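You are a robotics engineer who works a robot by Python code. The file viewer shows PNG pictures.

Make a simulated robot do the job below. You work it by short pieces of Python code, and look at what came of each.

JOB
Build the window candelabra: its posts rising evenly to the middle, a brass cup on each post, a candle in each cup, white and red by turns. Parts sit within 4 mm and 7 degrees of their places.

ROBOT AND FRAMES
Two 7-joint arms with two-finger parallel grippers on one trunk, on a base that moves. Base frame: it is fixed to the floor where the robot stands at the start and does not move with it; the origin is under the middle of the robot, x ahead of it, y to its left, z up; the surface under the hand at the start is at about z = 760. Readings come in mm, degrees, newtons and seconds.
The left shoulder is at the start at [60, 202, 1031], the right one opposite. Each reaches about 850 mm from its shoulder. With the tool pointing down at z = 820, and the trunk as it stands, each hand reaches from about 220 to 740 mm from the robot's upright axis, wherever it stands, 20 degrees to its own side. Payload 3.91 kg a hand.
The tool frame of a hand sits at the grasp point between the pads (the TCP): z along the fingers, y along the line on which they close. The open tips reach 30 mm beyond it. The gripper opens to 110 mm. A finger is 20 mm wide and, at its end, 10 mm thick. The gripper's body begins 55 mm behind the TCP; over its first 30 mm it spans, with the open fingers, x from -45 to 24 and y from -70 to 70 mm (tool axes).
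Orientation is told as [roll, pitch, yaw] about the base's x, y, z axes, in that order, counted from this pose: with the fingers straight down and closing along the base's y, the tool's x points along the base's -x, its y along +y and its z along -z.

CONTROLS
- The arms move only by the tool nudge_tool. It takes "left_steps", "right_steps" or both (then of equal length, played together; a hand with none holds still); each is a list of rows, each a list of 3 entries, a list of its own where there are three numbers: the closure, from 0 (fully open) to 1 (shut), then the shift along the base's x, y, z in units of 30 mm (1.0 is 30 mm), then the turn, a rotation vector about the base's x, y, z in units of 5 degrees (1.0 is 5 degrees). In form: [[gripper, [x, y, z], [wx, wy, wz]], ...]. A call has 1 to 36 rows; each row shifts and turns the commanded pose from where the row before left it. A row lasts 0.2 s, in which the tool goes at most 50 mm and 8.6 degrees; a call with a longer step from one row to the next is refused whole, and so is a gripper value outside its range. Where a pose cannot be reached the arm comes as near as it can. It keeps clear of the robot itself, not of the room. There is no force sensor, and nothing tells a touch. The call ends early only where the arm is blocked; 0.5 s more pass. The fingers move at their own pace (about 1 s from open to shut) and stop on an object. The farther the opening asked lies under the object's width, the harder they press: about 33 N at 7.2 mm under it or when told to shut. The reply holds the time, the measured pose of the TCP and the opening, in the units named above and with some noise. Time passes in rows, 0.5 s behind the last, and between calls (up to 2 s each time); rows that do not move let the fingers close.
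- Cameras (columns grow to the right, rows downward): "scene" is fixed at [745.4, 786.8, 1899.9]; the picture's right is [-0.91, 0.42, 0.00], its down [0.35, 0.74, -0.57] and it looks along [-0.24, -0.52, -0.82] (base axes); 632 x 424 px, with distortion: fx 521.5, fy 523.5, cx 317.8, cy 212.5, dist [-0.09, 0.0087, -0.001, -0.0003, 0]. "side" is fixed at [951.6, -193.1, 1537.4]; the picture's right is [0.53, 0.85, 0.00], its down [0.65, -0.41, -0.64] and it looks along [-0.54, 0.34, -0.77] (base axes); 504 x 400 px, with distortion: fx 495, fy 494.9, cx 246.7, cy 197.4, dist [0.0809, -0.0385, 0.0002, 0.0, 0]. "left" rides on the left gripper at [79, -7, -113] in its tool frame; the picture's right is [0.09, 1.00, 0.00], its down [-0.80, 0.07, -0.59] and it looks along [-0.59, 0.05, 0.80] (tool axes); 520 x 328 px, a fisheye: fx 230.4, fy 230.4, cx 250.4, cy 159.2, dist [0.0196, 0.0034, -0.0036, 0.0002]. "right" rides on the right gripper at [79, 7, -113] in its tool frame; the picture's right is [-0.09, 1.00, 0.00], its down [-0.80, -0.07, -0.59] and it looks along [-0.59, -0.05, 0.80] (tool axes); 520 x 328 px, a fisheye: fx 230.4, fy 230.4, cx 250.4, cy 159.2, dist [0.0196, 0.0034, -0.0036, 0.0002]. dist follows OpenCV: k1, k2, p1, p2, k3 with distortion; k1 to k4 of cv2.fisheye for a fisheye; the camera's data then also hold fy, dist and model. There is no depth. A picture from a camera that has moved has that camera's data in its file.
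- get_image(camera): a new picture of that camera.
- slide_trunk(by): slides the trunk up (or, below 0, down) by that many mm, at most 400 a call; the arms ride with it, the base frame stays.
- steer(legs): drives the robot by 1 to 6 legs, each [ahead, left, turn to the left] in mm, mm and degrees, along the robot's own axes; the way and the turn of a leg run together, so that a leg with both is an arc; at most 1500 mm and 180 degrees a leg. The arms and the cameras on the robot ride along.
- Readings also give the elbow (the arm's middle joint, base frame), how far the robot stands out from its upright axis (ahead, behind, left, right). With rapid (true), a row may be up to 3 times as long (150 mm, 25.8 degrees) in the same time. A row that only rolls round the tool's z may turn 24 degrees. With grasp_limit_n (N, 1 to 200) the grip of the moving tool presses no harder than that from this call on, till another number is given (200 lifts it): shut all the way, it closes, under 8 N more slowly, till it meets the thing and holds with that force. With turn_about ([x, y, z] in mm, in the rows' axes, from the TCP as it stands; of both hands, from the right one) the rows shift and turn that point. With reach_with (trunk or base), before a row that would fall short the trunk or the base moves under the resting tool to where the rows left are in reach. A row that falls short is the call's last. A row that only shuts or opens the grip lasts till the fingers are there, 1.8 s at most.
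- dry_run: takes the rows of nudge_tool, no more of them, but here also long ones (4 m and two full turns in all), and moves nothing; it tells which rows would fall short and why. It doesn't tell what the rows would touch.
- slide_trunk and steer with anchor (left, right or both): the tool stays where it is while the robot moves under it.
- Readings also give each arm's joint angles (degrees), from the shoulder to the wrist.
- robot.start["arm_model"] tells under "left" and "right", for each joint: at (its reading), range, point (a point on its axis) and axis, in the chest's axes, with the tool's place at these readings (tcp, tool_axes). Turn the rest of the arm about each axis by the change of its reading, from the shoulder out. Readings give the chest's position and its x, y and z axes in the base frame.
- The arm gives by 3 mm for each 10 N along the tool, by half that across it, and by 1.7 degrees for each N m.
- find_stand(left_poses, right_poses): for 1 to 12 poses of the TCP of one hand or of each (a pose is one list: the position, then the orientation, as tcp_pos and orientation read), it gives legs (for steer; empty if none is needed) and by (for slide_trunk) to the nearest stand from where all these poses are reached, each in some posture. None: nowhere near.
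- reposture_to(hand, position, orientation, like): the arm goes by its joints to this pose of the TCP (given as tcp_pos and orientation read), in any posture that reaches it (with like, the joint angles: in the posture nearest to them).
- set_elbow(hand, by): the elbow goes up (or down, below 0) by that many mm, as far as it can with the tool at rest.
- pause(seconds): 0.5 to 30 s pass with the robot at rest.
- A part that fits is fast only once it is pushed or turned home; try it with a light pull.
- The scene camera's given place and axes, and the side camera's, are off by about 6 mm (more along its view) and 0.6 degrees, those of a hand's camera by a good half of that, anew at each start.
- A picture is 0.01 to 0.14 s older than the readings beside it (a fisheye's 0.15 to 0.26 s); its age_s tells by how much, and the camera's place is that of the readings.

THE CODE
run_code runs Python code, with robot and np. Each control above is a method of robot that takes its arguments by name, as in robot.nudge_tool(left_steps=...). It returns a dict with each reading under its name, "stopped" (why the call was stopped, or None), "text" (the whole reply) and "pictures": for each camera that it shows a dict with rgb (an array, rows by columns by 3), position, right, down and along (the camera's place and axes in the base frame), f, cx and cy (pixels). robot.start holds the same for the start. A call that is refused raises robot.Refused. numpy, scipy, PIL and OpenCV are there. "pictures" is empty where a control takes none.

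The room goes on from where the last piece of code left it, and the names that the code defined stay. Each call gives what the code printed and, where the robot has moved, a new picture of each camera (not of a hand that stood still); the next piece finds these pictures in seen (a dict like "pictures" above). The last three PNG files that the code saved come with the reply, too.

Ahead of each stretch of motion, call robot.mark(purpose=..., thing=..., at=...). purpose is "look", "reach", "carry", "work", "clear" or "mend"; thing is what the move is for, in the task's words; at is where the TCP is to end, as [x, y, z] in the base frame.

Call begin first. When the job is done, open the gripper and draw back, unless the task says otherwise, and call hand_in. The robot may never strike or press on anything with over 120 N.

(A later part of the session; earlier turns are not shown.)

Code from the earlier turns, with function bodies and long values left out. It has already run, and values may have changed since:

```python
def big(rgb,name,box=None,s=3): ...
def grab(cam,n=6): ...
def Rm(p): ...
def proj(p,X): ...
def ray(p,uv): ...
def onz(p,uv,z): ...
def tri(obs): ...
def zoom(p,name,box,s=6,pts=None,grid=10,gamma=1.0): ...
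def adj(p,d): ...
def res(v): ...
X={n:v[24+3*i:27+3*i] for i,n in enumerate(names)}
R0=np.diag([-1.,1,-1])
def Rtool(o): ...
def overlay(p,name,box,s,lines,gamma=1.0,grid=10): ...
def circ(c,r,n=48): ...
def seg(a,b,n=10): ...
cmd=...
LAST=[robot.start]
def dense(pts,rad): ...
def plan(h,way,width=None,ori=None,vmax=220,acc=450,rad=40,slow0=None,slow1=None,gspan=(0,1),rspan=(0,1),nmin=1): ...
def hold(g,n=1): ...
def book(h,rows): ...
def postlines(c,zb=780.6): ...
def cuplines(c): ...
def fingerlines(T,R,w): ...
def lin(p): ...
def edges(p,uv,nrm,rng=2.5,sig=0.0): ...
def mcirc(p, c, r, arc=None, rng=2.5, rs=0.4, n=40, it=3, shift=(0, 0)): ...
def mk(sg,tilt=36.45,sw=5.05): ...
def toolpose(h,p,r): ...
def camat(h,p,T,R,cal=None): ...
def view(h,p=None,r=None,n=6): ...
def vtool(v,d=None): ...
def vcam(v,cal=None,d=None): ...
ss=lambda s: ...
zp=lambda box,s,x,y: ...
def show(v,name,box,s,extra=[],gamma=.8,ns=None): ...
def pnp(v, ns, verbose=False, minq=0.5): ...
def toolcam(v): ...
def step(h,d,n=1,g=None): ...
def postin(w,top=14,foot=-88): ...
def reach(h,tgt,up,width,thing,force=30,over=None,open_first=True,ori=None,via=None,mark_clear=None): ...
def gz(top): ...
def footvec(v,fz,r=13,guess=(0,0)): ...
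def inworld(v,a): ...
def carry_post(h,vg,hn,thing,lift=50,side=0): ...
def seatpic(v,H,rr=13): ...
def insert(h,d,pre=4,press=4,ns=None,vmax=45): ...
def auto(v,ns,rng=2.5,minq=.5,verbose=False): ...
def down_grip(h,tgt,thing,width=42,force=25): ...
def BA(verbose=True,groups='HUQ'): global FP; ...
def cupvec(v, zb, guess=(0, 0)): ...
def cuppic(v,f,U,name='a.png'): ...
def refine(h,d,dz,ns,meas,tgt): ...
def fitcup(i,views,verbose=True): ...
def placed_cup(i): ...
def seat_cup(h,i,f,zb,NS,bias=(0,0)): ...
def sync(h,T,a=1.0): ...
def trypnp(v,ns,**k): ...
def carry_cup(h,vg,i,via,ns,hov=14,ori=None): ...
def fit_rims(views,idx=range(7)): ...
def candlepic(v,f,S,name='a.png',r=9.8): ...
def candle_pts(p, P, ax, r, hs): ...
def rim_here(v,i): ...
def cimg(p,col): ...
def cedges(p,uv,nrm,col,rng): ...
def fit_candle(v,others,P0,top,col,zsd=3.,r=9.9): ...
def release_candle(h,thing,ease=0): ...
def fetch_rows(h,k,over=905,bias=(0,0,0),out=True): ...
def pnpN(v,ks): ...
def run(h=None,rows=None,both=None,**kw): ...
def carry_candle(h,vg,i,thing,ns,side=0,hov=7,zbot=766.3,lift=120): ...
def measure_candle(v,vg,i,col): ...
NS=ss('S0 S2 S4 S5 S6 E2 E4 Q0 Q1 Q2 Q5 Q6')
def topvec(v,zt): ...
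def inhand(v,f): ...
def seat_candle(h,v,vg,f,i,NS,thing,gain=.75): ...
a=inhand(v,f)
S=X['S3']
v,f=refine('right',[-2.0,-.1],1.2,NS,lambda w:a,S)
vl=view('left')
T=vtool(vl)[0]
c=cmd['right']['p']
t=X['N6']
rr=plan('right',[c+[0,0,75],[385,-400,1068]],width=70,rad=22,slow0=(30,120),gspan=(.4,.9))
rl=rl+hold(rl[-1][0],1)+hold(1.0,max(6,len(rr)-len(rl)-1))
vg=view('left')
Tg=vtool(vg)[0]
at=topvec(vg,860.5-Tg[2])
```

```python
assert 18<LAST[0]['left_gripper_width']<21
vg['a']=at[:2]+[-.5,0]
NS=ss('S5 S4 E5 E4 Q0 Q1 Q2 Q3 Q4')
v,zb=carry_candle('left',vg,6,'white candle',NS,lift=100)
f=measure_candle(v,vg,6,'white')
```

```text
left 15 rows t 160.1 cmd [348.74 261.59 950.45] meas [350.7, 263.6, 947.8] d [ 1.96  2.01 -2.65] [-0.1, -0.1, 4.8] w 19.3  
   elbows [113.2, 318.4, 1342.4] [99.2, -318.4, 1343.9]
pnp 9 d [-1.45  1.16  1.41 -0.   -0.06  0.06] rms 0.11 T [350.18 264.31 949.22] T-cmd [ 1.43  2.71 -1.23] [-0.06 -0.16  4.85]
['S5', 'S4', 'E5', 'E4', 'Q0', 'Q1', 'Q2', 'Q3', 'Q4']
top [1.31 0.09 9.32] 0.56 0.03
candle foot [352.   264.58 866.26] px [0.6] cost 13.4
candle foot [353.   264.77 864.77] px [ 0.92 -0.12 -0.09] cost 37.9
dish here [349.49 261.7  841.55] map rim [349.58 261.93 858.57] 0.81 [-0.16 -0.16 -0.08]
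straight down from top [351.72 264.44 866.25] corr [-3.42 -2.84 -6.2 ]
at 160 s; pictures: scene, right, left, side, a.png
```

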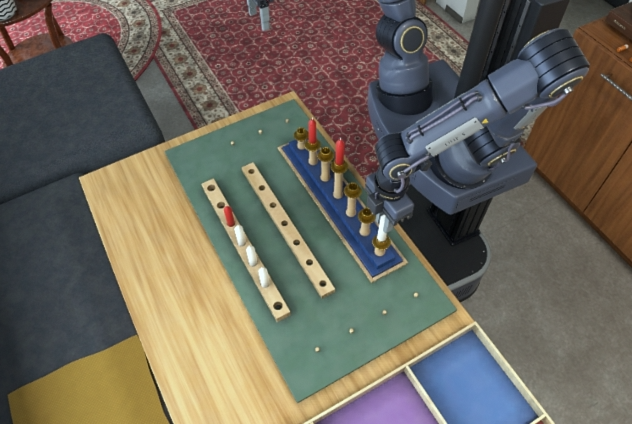

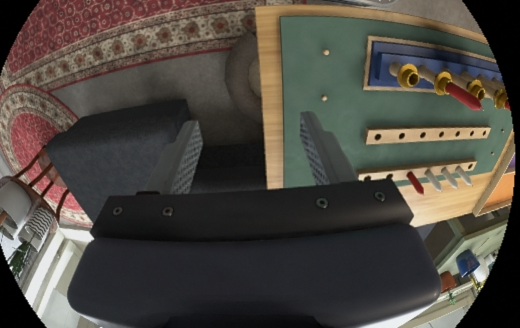

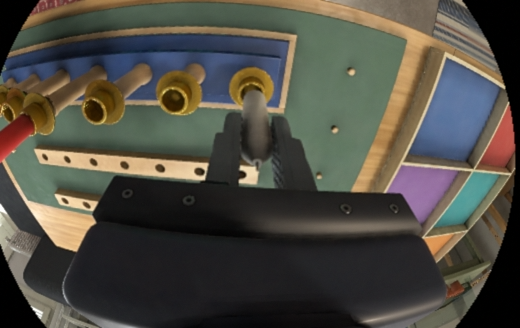

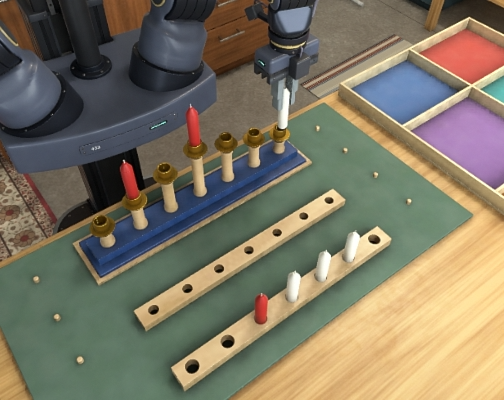

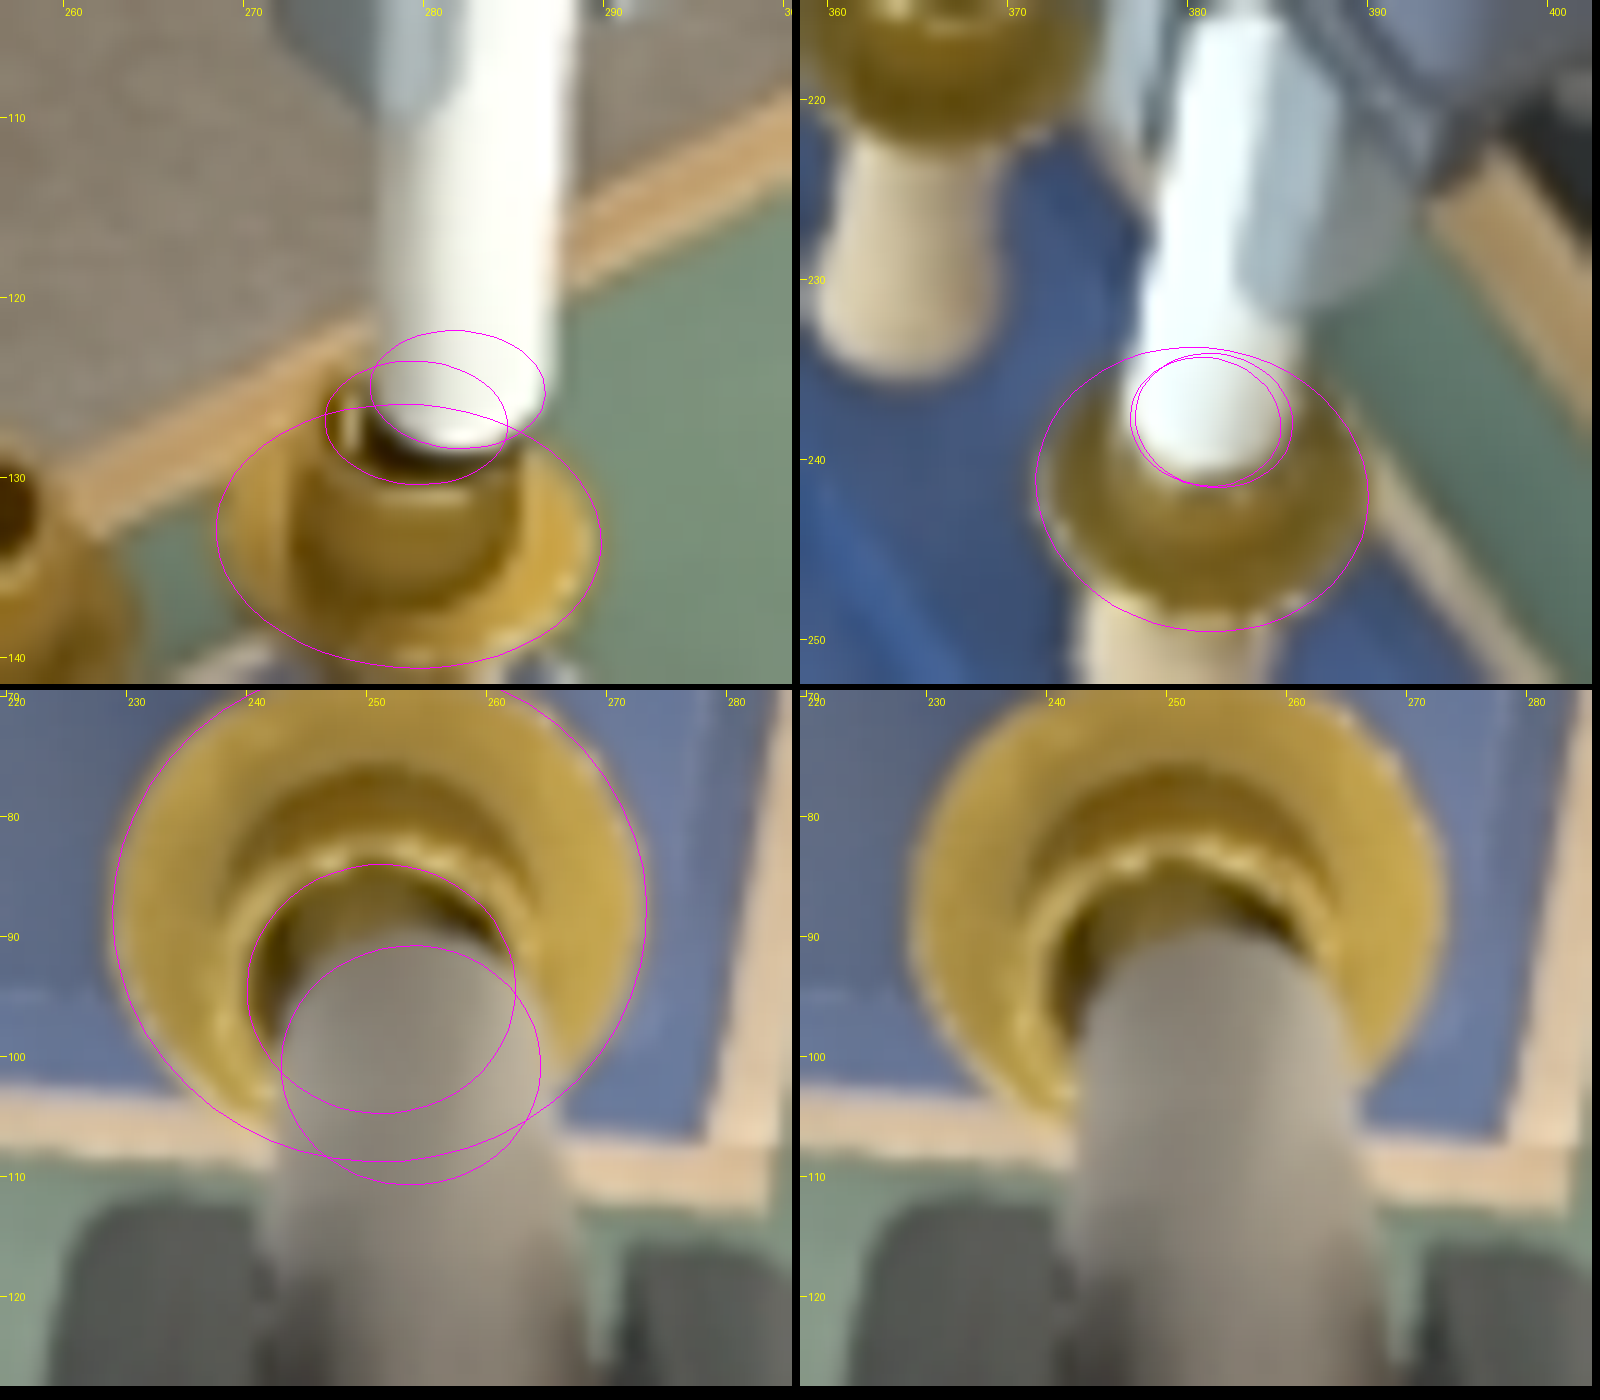

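```python
f=np.array([352.4,264.62,865.6])
def seat_candle(h,v,vg,f,i,NS,thing,gain=.75):
    S=X['S%d'%i]; a=inhand(v,f); d=(S-f)[:2]; k=0
    while np.hypot(*d)>(1.8 if k==0 else 1.4):
        assert k<2
        dz=min(2.5,max(0,f[2]-S[2]-4.5))
        v,f=refine(h,d*(.85 if k==0 else .7),dz,NS,lambda v:a,S); d=(S-f)[:2]; k+=1
    c=cmd[h]['p']; zs=vtool(vg)[0][2]+S[2]-784.35
    v2,e=insert(h,np.array([d[0]*gain,d[1]*gain,zs-c[2]]),pre=2,press=3,ns=NS,vmax=38)
    at0=topvec(v,860.5-vtool(vg)[0][2]); at1=topvec(v2,860.5-vtool(vg)[0][2])
    candlepic(v2,inworld(v2,a),S,'c.png')
    assert e[2]<2 and abs(at1[0]-at0[0])<1.5,'not seated'
    v3=release_candle(h,thing); T,R=pnp(v3,NS); sync(h,T,.6)
    at=topvec(v3,860.5-vtool(vg)[0][2]); print('top over rim',inworld(v3,at)-S)
    return v3
v3=seat_candle('left',v,vg,f,6,NS,'white candle')
```

```text
left 3 rows t 160.7 cmd [347.78 262.01 946.72] meas [348.3, 260.2, 947.7] d [ 0.52 -1.81  0.98] [-0.1, -0.1, 4.8] w 19.3  
   elbows [112.5, 321.2, 1343.5] [99.2, -318.4, 1343.9]
pnp 9 d [ 0.26  1.73 -0.47  0.01 -0.01  0.02] rms 0.09 T [349.82 262.07 946.93] T-cmd [2.04 0.06 0.21] [-0.   -0.16  4.83]
corr now [-2.45 -0.54 -4.73]
left 3 rows t 161.4 cmd [348.1  261.69 946.7 ] meas [346.9, 259.6, 946.8] d [-1.2  -2.09  0.1 ] [-0.1, -0.1, 4.8] w 19.3  
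   elbows [112.5, 321.2, 1343.5] [99.2, -318.4, 1343.9]
pnp 9 d [ 0.06  1.48 -0.29  0.    0.01  0.03] rms 0.08 T [347.87 260.79 947.3 ] T-cmd [-0.23 -0.91  0.6 ] [-0.02 -0.13  4.87]
corr now [-0.47  0.77 -5.1 ]
left 6 rows t 162.8 cmd [347.52 261.36 924.9 ] meas [345.5, 259.2, 925.8] d [-2.02 -2.16  0.9 ] [0.0, -0.4, 4.8] w 19.3  
   elbows [125.8, 315.8, 1339.1] [99.2, -318.4, 1343.9]
pnp 9 d [-0.03  1.01 -0.14  0.01 -0.07  0.03] rms 0.14 T [346.17 260.95 926.09] T-cmd [-1.35 -0.41  1.19] [ 0.01 -0.41  4.85]
TCP - expected seat [-1.35 -0.41  0.69]
top [1.24 0.09 9.32] 0.52 -0.04
top [1.44 0.11 9.32] 0.59 0.25
left 1 rows t 163.6 cmd [347.52 261.36 924.9 ] meas [344.5, 260.0, 924.7] d [-3.02 -1.36 -0.2 ] [0.0, -0.4, 4.7] w 40.1  
   elbows [125.8, 315.8, 1339.1] [99.2, -318.4, 1343.9]
pnp 7 d [ 0.37  0.73  0.12 -0.02 -0.04  0.04] rms 0.09 T [345.13 260.54 925.13] T-cmd [-2.39 -0.82  0.22] [-0.02 -0.48  4.81]
top [4.96 1.3  9.32] 0.72 0.41
top over rim [ 0.3   0.32 75.91]
at 164 s; pictures: scene, left, side, c.png
```

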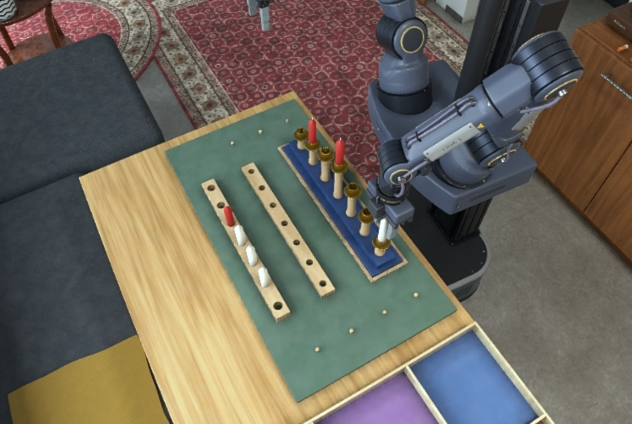

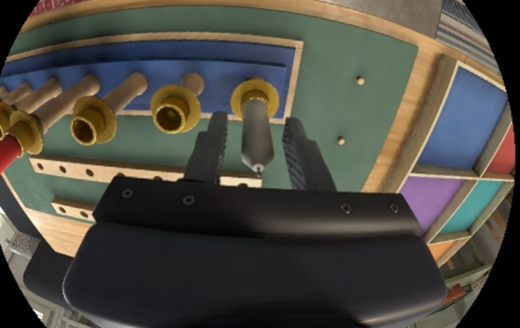

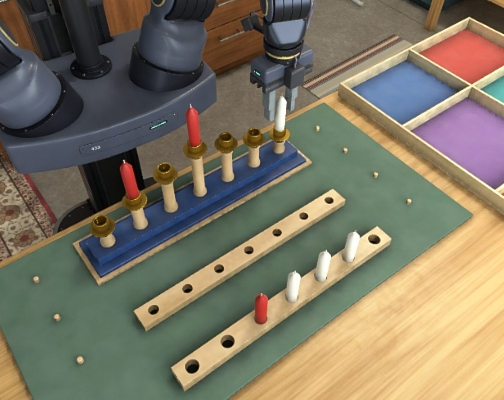

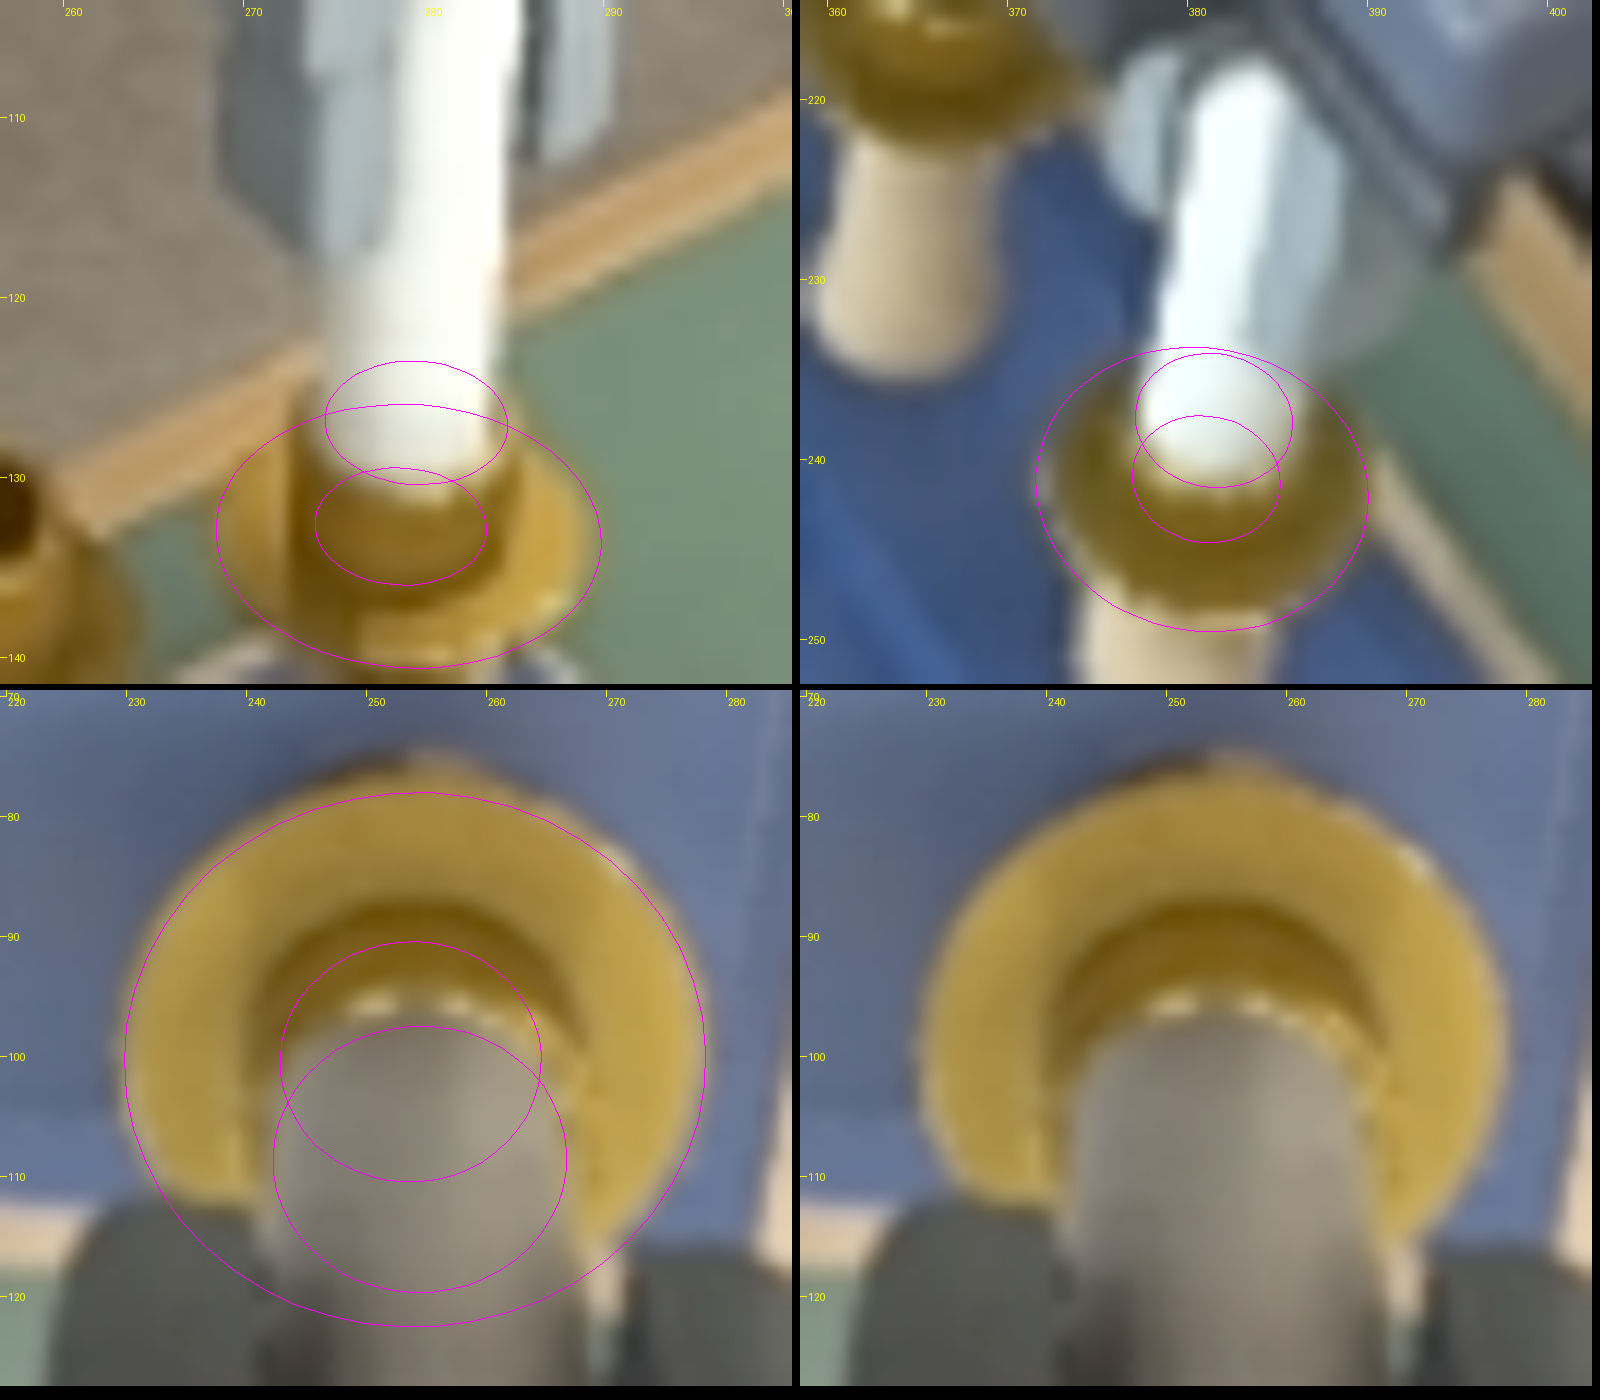

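```python
from PIL import Image
a=robot.get_image(camera='side')['pictures']['side']['rgb']; b=robot.get_image(camera='scene')['pictures']['scene']['rgb']
Image.fromarray(a).resize((1008,800),Image.LANCZOS).save('a.png'); Image.fromarray(b).resize((1264,848),Image.LANCZOS).save('b.png')
rows,t=fetch_rows('left',2,bias=(0,0,1)); print(len(rows),t); print(robot.dry_run(left_steps=rows)['text'])
```

```text
15 [651.46  21.11 851.  ]
every row is in reach
at 164 s; pictures: scene, side, a.png, b.png
```

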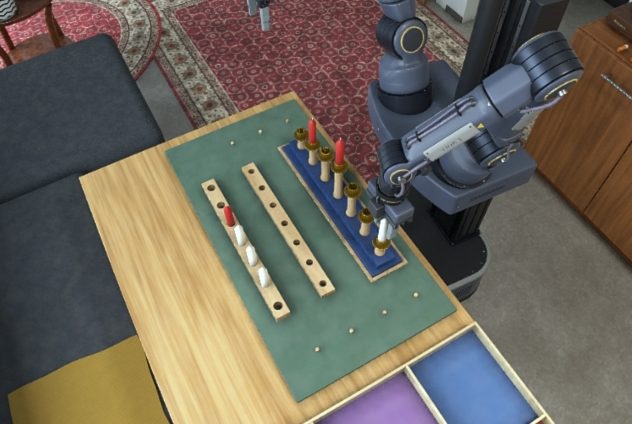

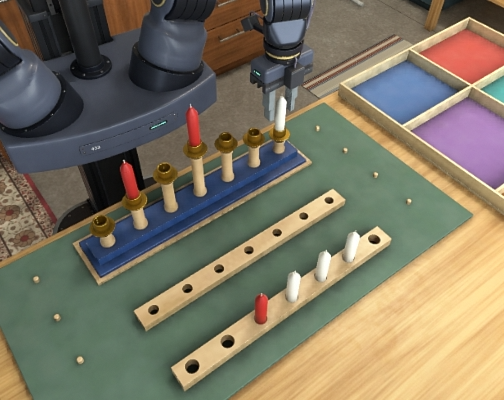

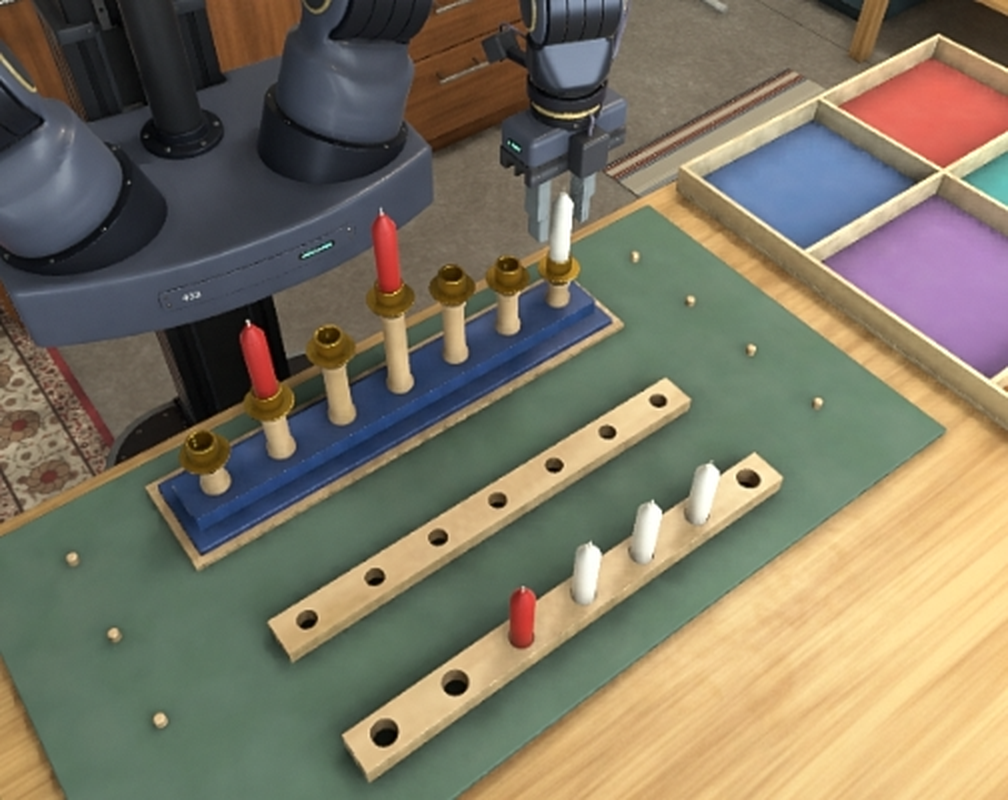

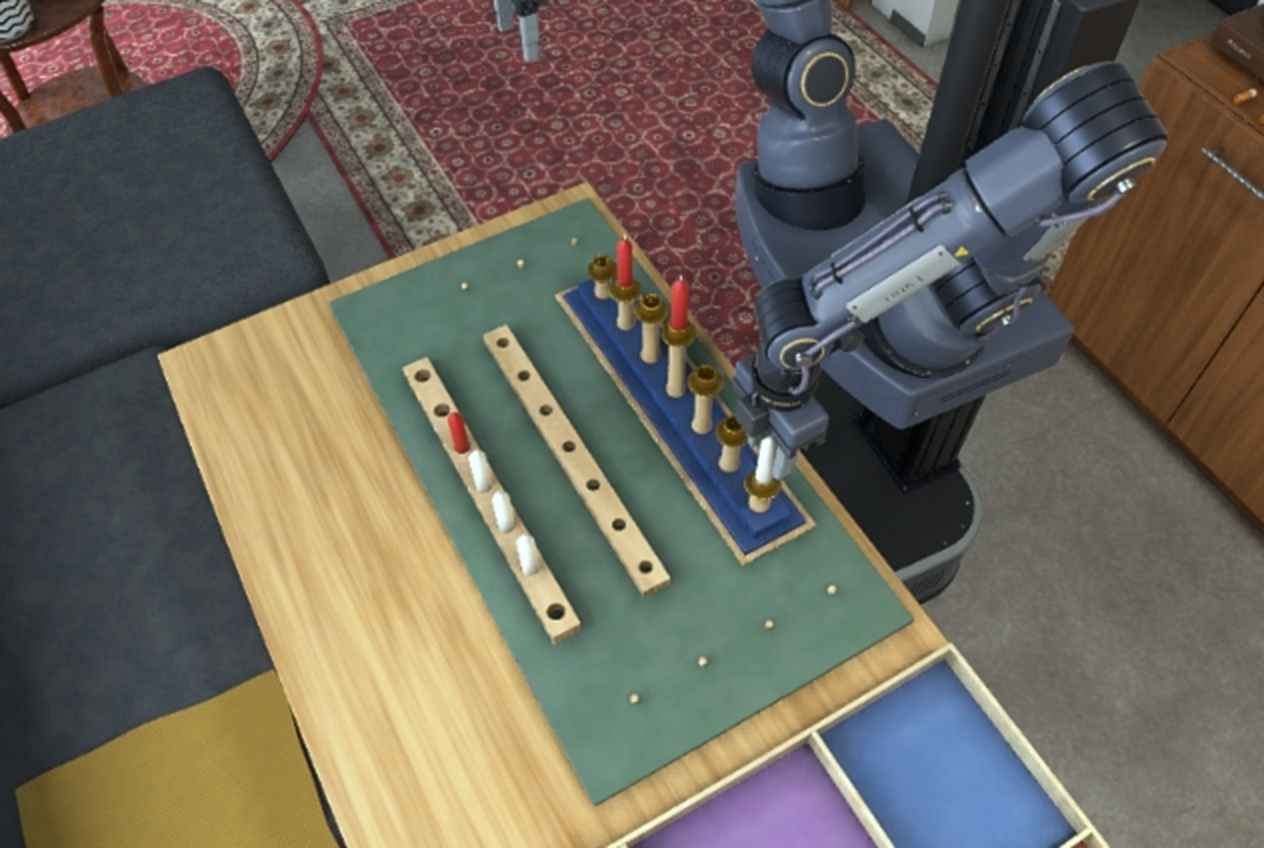

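```python
robot.mark(purpose='reach',thing='red candle',at=t.round(1).tolist())
r=run('left',rows,grasp_limit_n=15); print(LAST[0]['left_gripper_width'])
vg=view('left'); Tg=vtool(vg)[0]; at=topvec(vg,860.5-Tg[2]); vg['a']=at[:2]+[-.5,0]; print(Tg,at)
```

```text
left 15 rows t 168.6 cmd [651.46  21.11 851.  ] meas [649.9, 19.0, 850.5] d [-1.56 -2.11 -0.5 ] [0.1, -0.2, 4.8] w 19.3  
   elbows [375.7, 132.4, 1133.8] [98.6, -316.2, 1342.7]
19.3
top [1.85 0.08 9.91] 0.7 0.02
[650.35  19.63 850.59] [1.85 0.08 9.91]
at 169 s; pictures: scene, left, side
```

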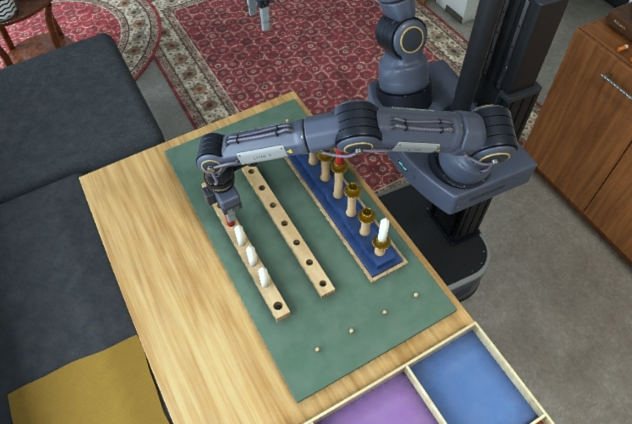

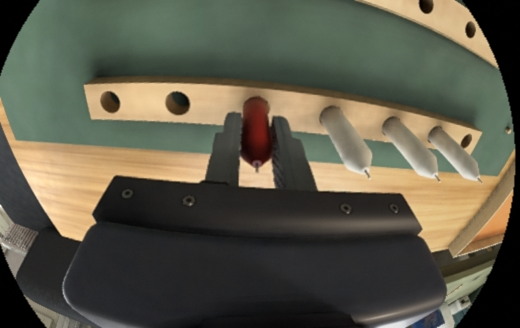

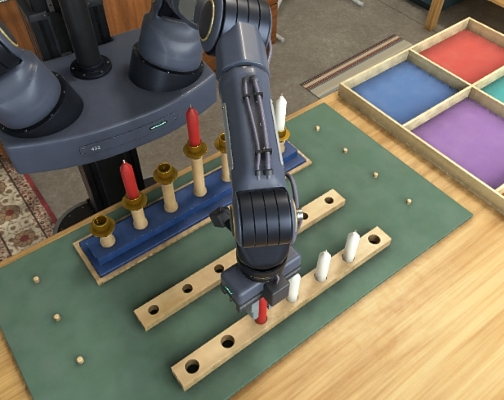

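```python
NS=ss('S4 E4 S2 Q0 Q1 Q2 Q3 Q4 Q5 Q6')
v,zb=carry_candle('left',vg,5,'red candle',NS,side=0,lift=120)
f=measure_candle(v,vg,5,'red')
```

```text
left 17 rows t 172.0 cmd [354.33 195.24 973.78] meas [352.7, 196.1, 976.0] d [-1.63  0.86  2.22] [0.0, -0.2, 4.8] w 19.3  
   elbows [118.4, 306.0, 1345.9] [102.3, -318.2, 1343.1]
pnp 9 d [ 0.26  1.2  -0.51  0.03  0.01  0.01] rms 0.12 T [353.57 196.61 975.21] T-cmd [-0.76  1.37  1.44] [ 0.01 -0.25  4.89]
['S4', 'E4', 'S2', 'Q0', 'Q1', 'Q2', 'Q3', 'Q4', 'Q5']
top [1.81 0.16 9.91] 0.71 0.03
candle foot [355.17 197.2  892.81] px [-0.17] cost 6.3
candle foot [355.17 197.16 893.13] px [-0.13 -0.28 -0.28] cost 15.8
dish here [355.5  195.42 865.52] map rim [355.67 195.43 882.49] 0.74 [-0.01 -0.2  -0.17]
straight down from top [355.71 196.96 892.83] corr [  0.5   -1.73 -10.64]
at 172 s; pictures: scene, left, side, a.png
```

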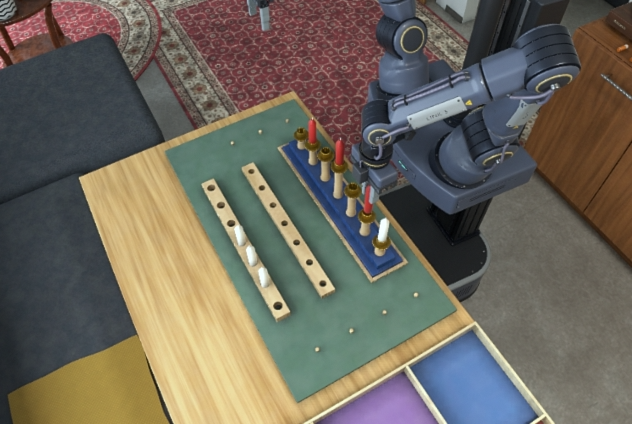

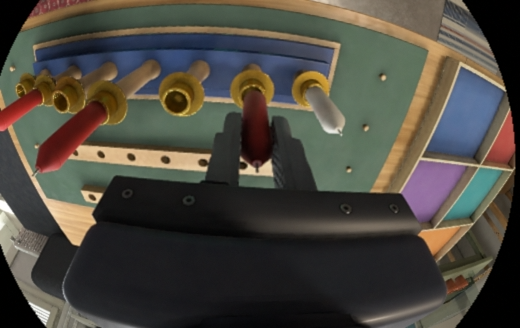

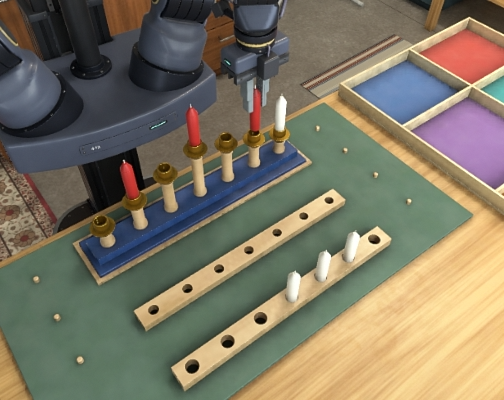

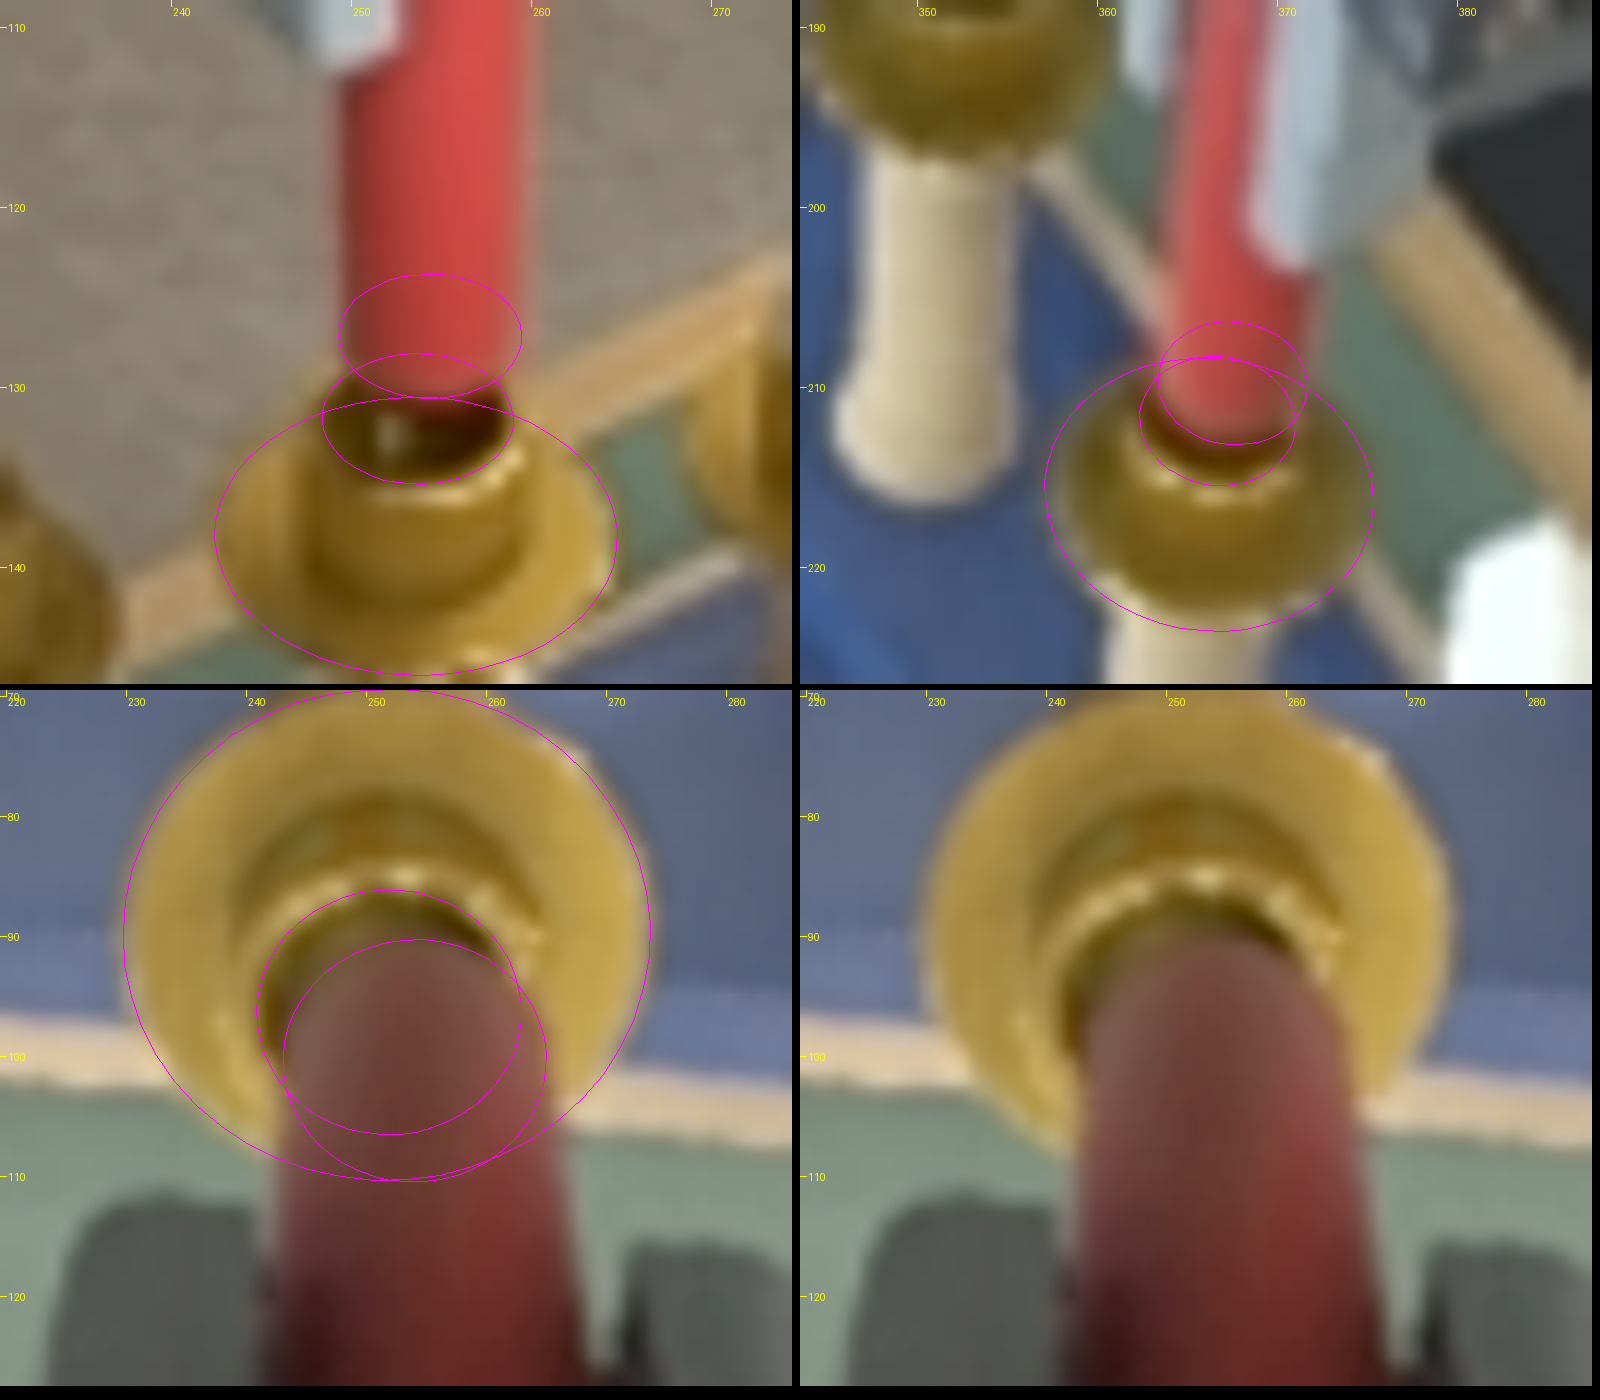

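```python
v3=seat_candle('left',v,vg,f,5,NS,'red candle')
```

```text
left 7 rows t 173.6 cmd [353.94 195.31 948.23] meas [354.4, 193.6, 948.7] d [ 0.46 -1.71  0.47] [0.0, -0.4, 4.9] w 19.3  
   elbows [140.7, 301.8, 1343.3] [102.3, -318.2, 1343.1]
pnp 9 d [ 0.05  0.85 -0.54  0.04  0.02 -0.  ] rms 0.15 T [355.01 194.39 948.81] T-cmd [ 1.07 -0.92  0.58] [ 0.02 -0.41  4.99]
TCP - expected seat [ 1.07 -0.92  0.08]
top [1.81 0.16 9.91] 0.71 0.03
top [2.08 0.26 9.91] 0.74 -0.08
left 1 rows t 174.6 cmd [353.94 195.31 948.23] meas [353.4, 194.4, 946.1] d [-0.54 -0.91 -2.13] [0.2, 0.0, 5.0] w 40.3  
   elbows [141.2, 301.6, 1343.5] [102.3, -318.2, 1343.1]
pnp 9 d [ 0.53  0.7  -0.36  0.01 -0.   -0.01] rms 0.09 T [354.94 194.73 945.88] T-cmd [ 1.   -0.58 -2.35] [ 0.18 -0.04  4.97]
top [4.29 1.17 9.91] 0.73 0.16
top over rim [ 3.44  0.8  73.3 ]
at 175 s; pictures: scene, left, side, c.png
```

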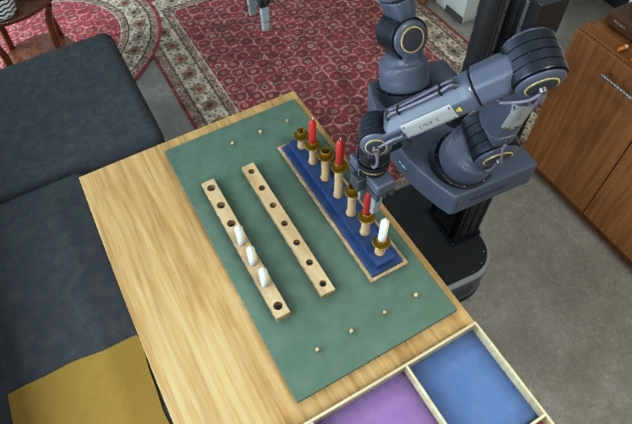

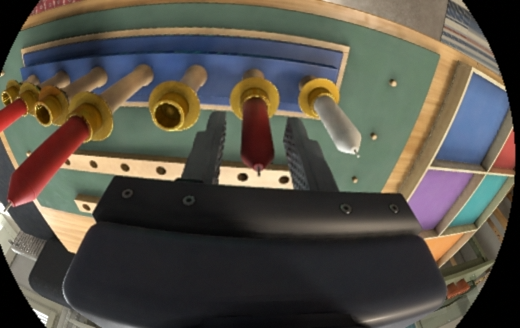

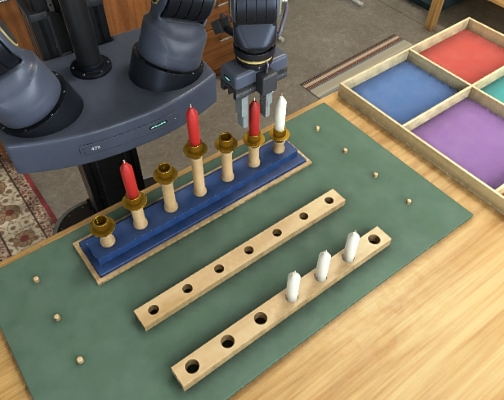

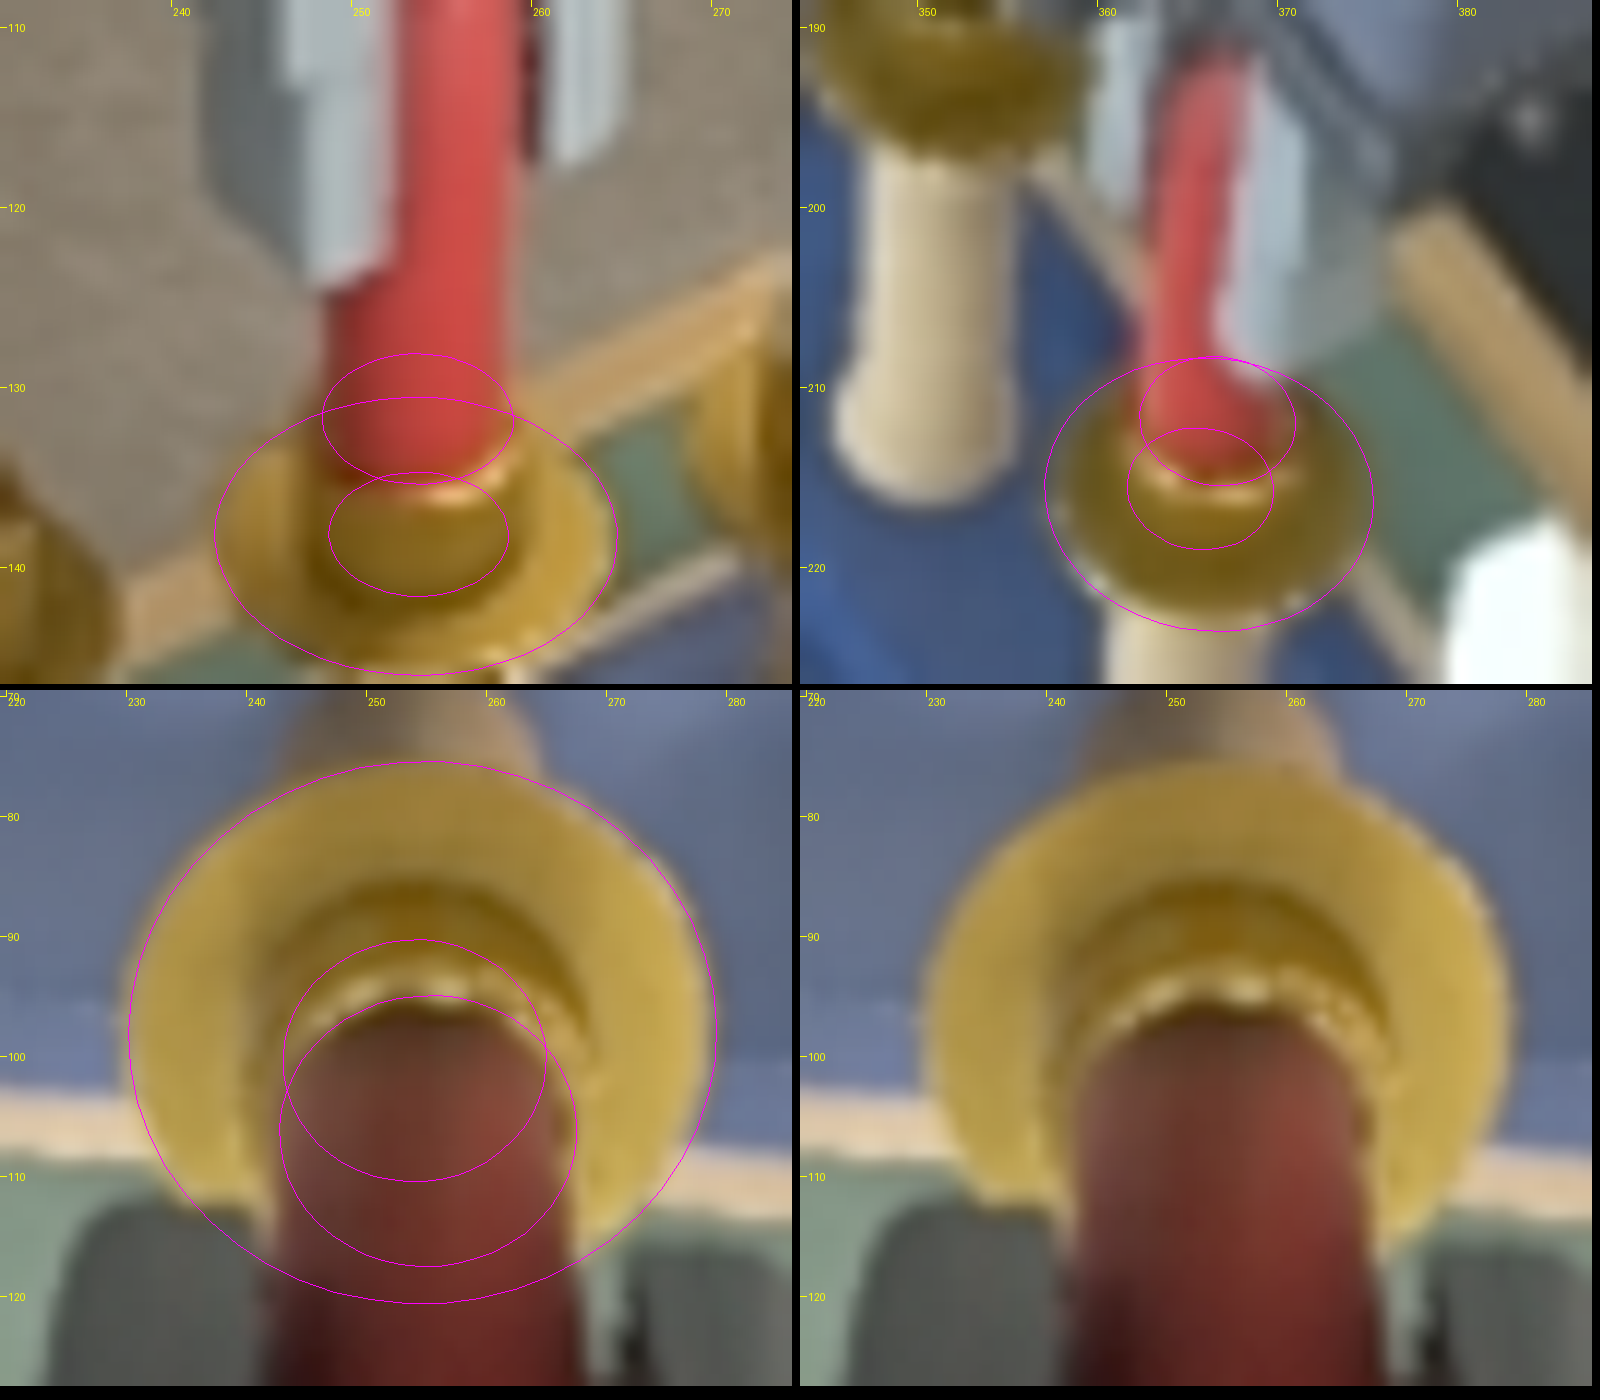

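```python
import cv2
im=seen['left']['rgb']; Image.fromarray(im[90:220,150:370]).resize((1320,780),Image.LANCZOS).save('a.png')
K=np.array([[230.4,0,250.4],[0,230.4,159.2],[0,0,1]]); D=np.array([0.0196,0.0034,-0.0036,0.0002])
Rr=np.array([[0.09,1.0,0],[-.8,.07,-.59],[-.59,.05,.8]]); C=np.array([79,-7,-113.])
for px in [(337,190),(318,145),(305,120),(300,186),(287,120),(181,179),(198,145),(212,114),(218,184),(226,114)]:
    u=cv2.fisheye.undistortPoints(np.array([[px]],float),K,D)[0,0]; d=np.array([u[0],u[1],1])@Rr
    print(px,[(C+d*(x-C[0])/d[0]).round(1).tolist() for x in (10,14)])
s=robot.get_image(camera='side')['pictures']['side']['rgb']; Image.fromarray(s[40:180,170:310]).resize((980,980),Image.LANCZOS).save('b.png')
```

```text
(337, 190) [[10.0, 40.1, -38.8], [14.0, 37.4, -43.1]]
(318, 145) [[10.0, 39.8, -0.2], [14.0, 37.1, -6.7]]
(305, 120) [[10.0, 38.3, 32.5], [14.0, 35.7, 24.1]]
(300, 186) [[10.0, 21.8, -37.3], [14.0, 20.1, -41.7]]
(287, 120) [[10.0, 24.5, 29.4], [14.0, 22.7, 21.2]]
(181, 179) [[10.0, -32.5, -38.1], [14.0, -31.0, -42.5]]
(198, 145) [[10.0, -29.9, -10.0], [14.0, -28.5, -16.0]]
(212, 114) [[10.0, -27.8, 29.4], [14.0, -26.6, 21.1]]
(218, 184) [[10.0, -15.4, -39.4], [14.0, -15.0, -43.7]]
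(226, 114) [[10.0, -18.2, 30.8], [14.0, -17.6, 22.5]]
at 175 s; pictures: a.png, b.png
```

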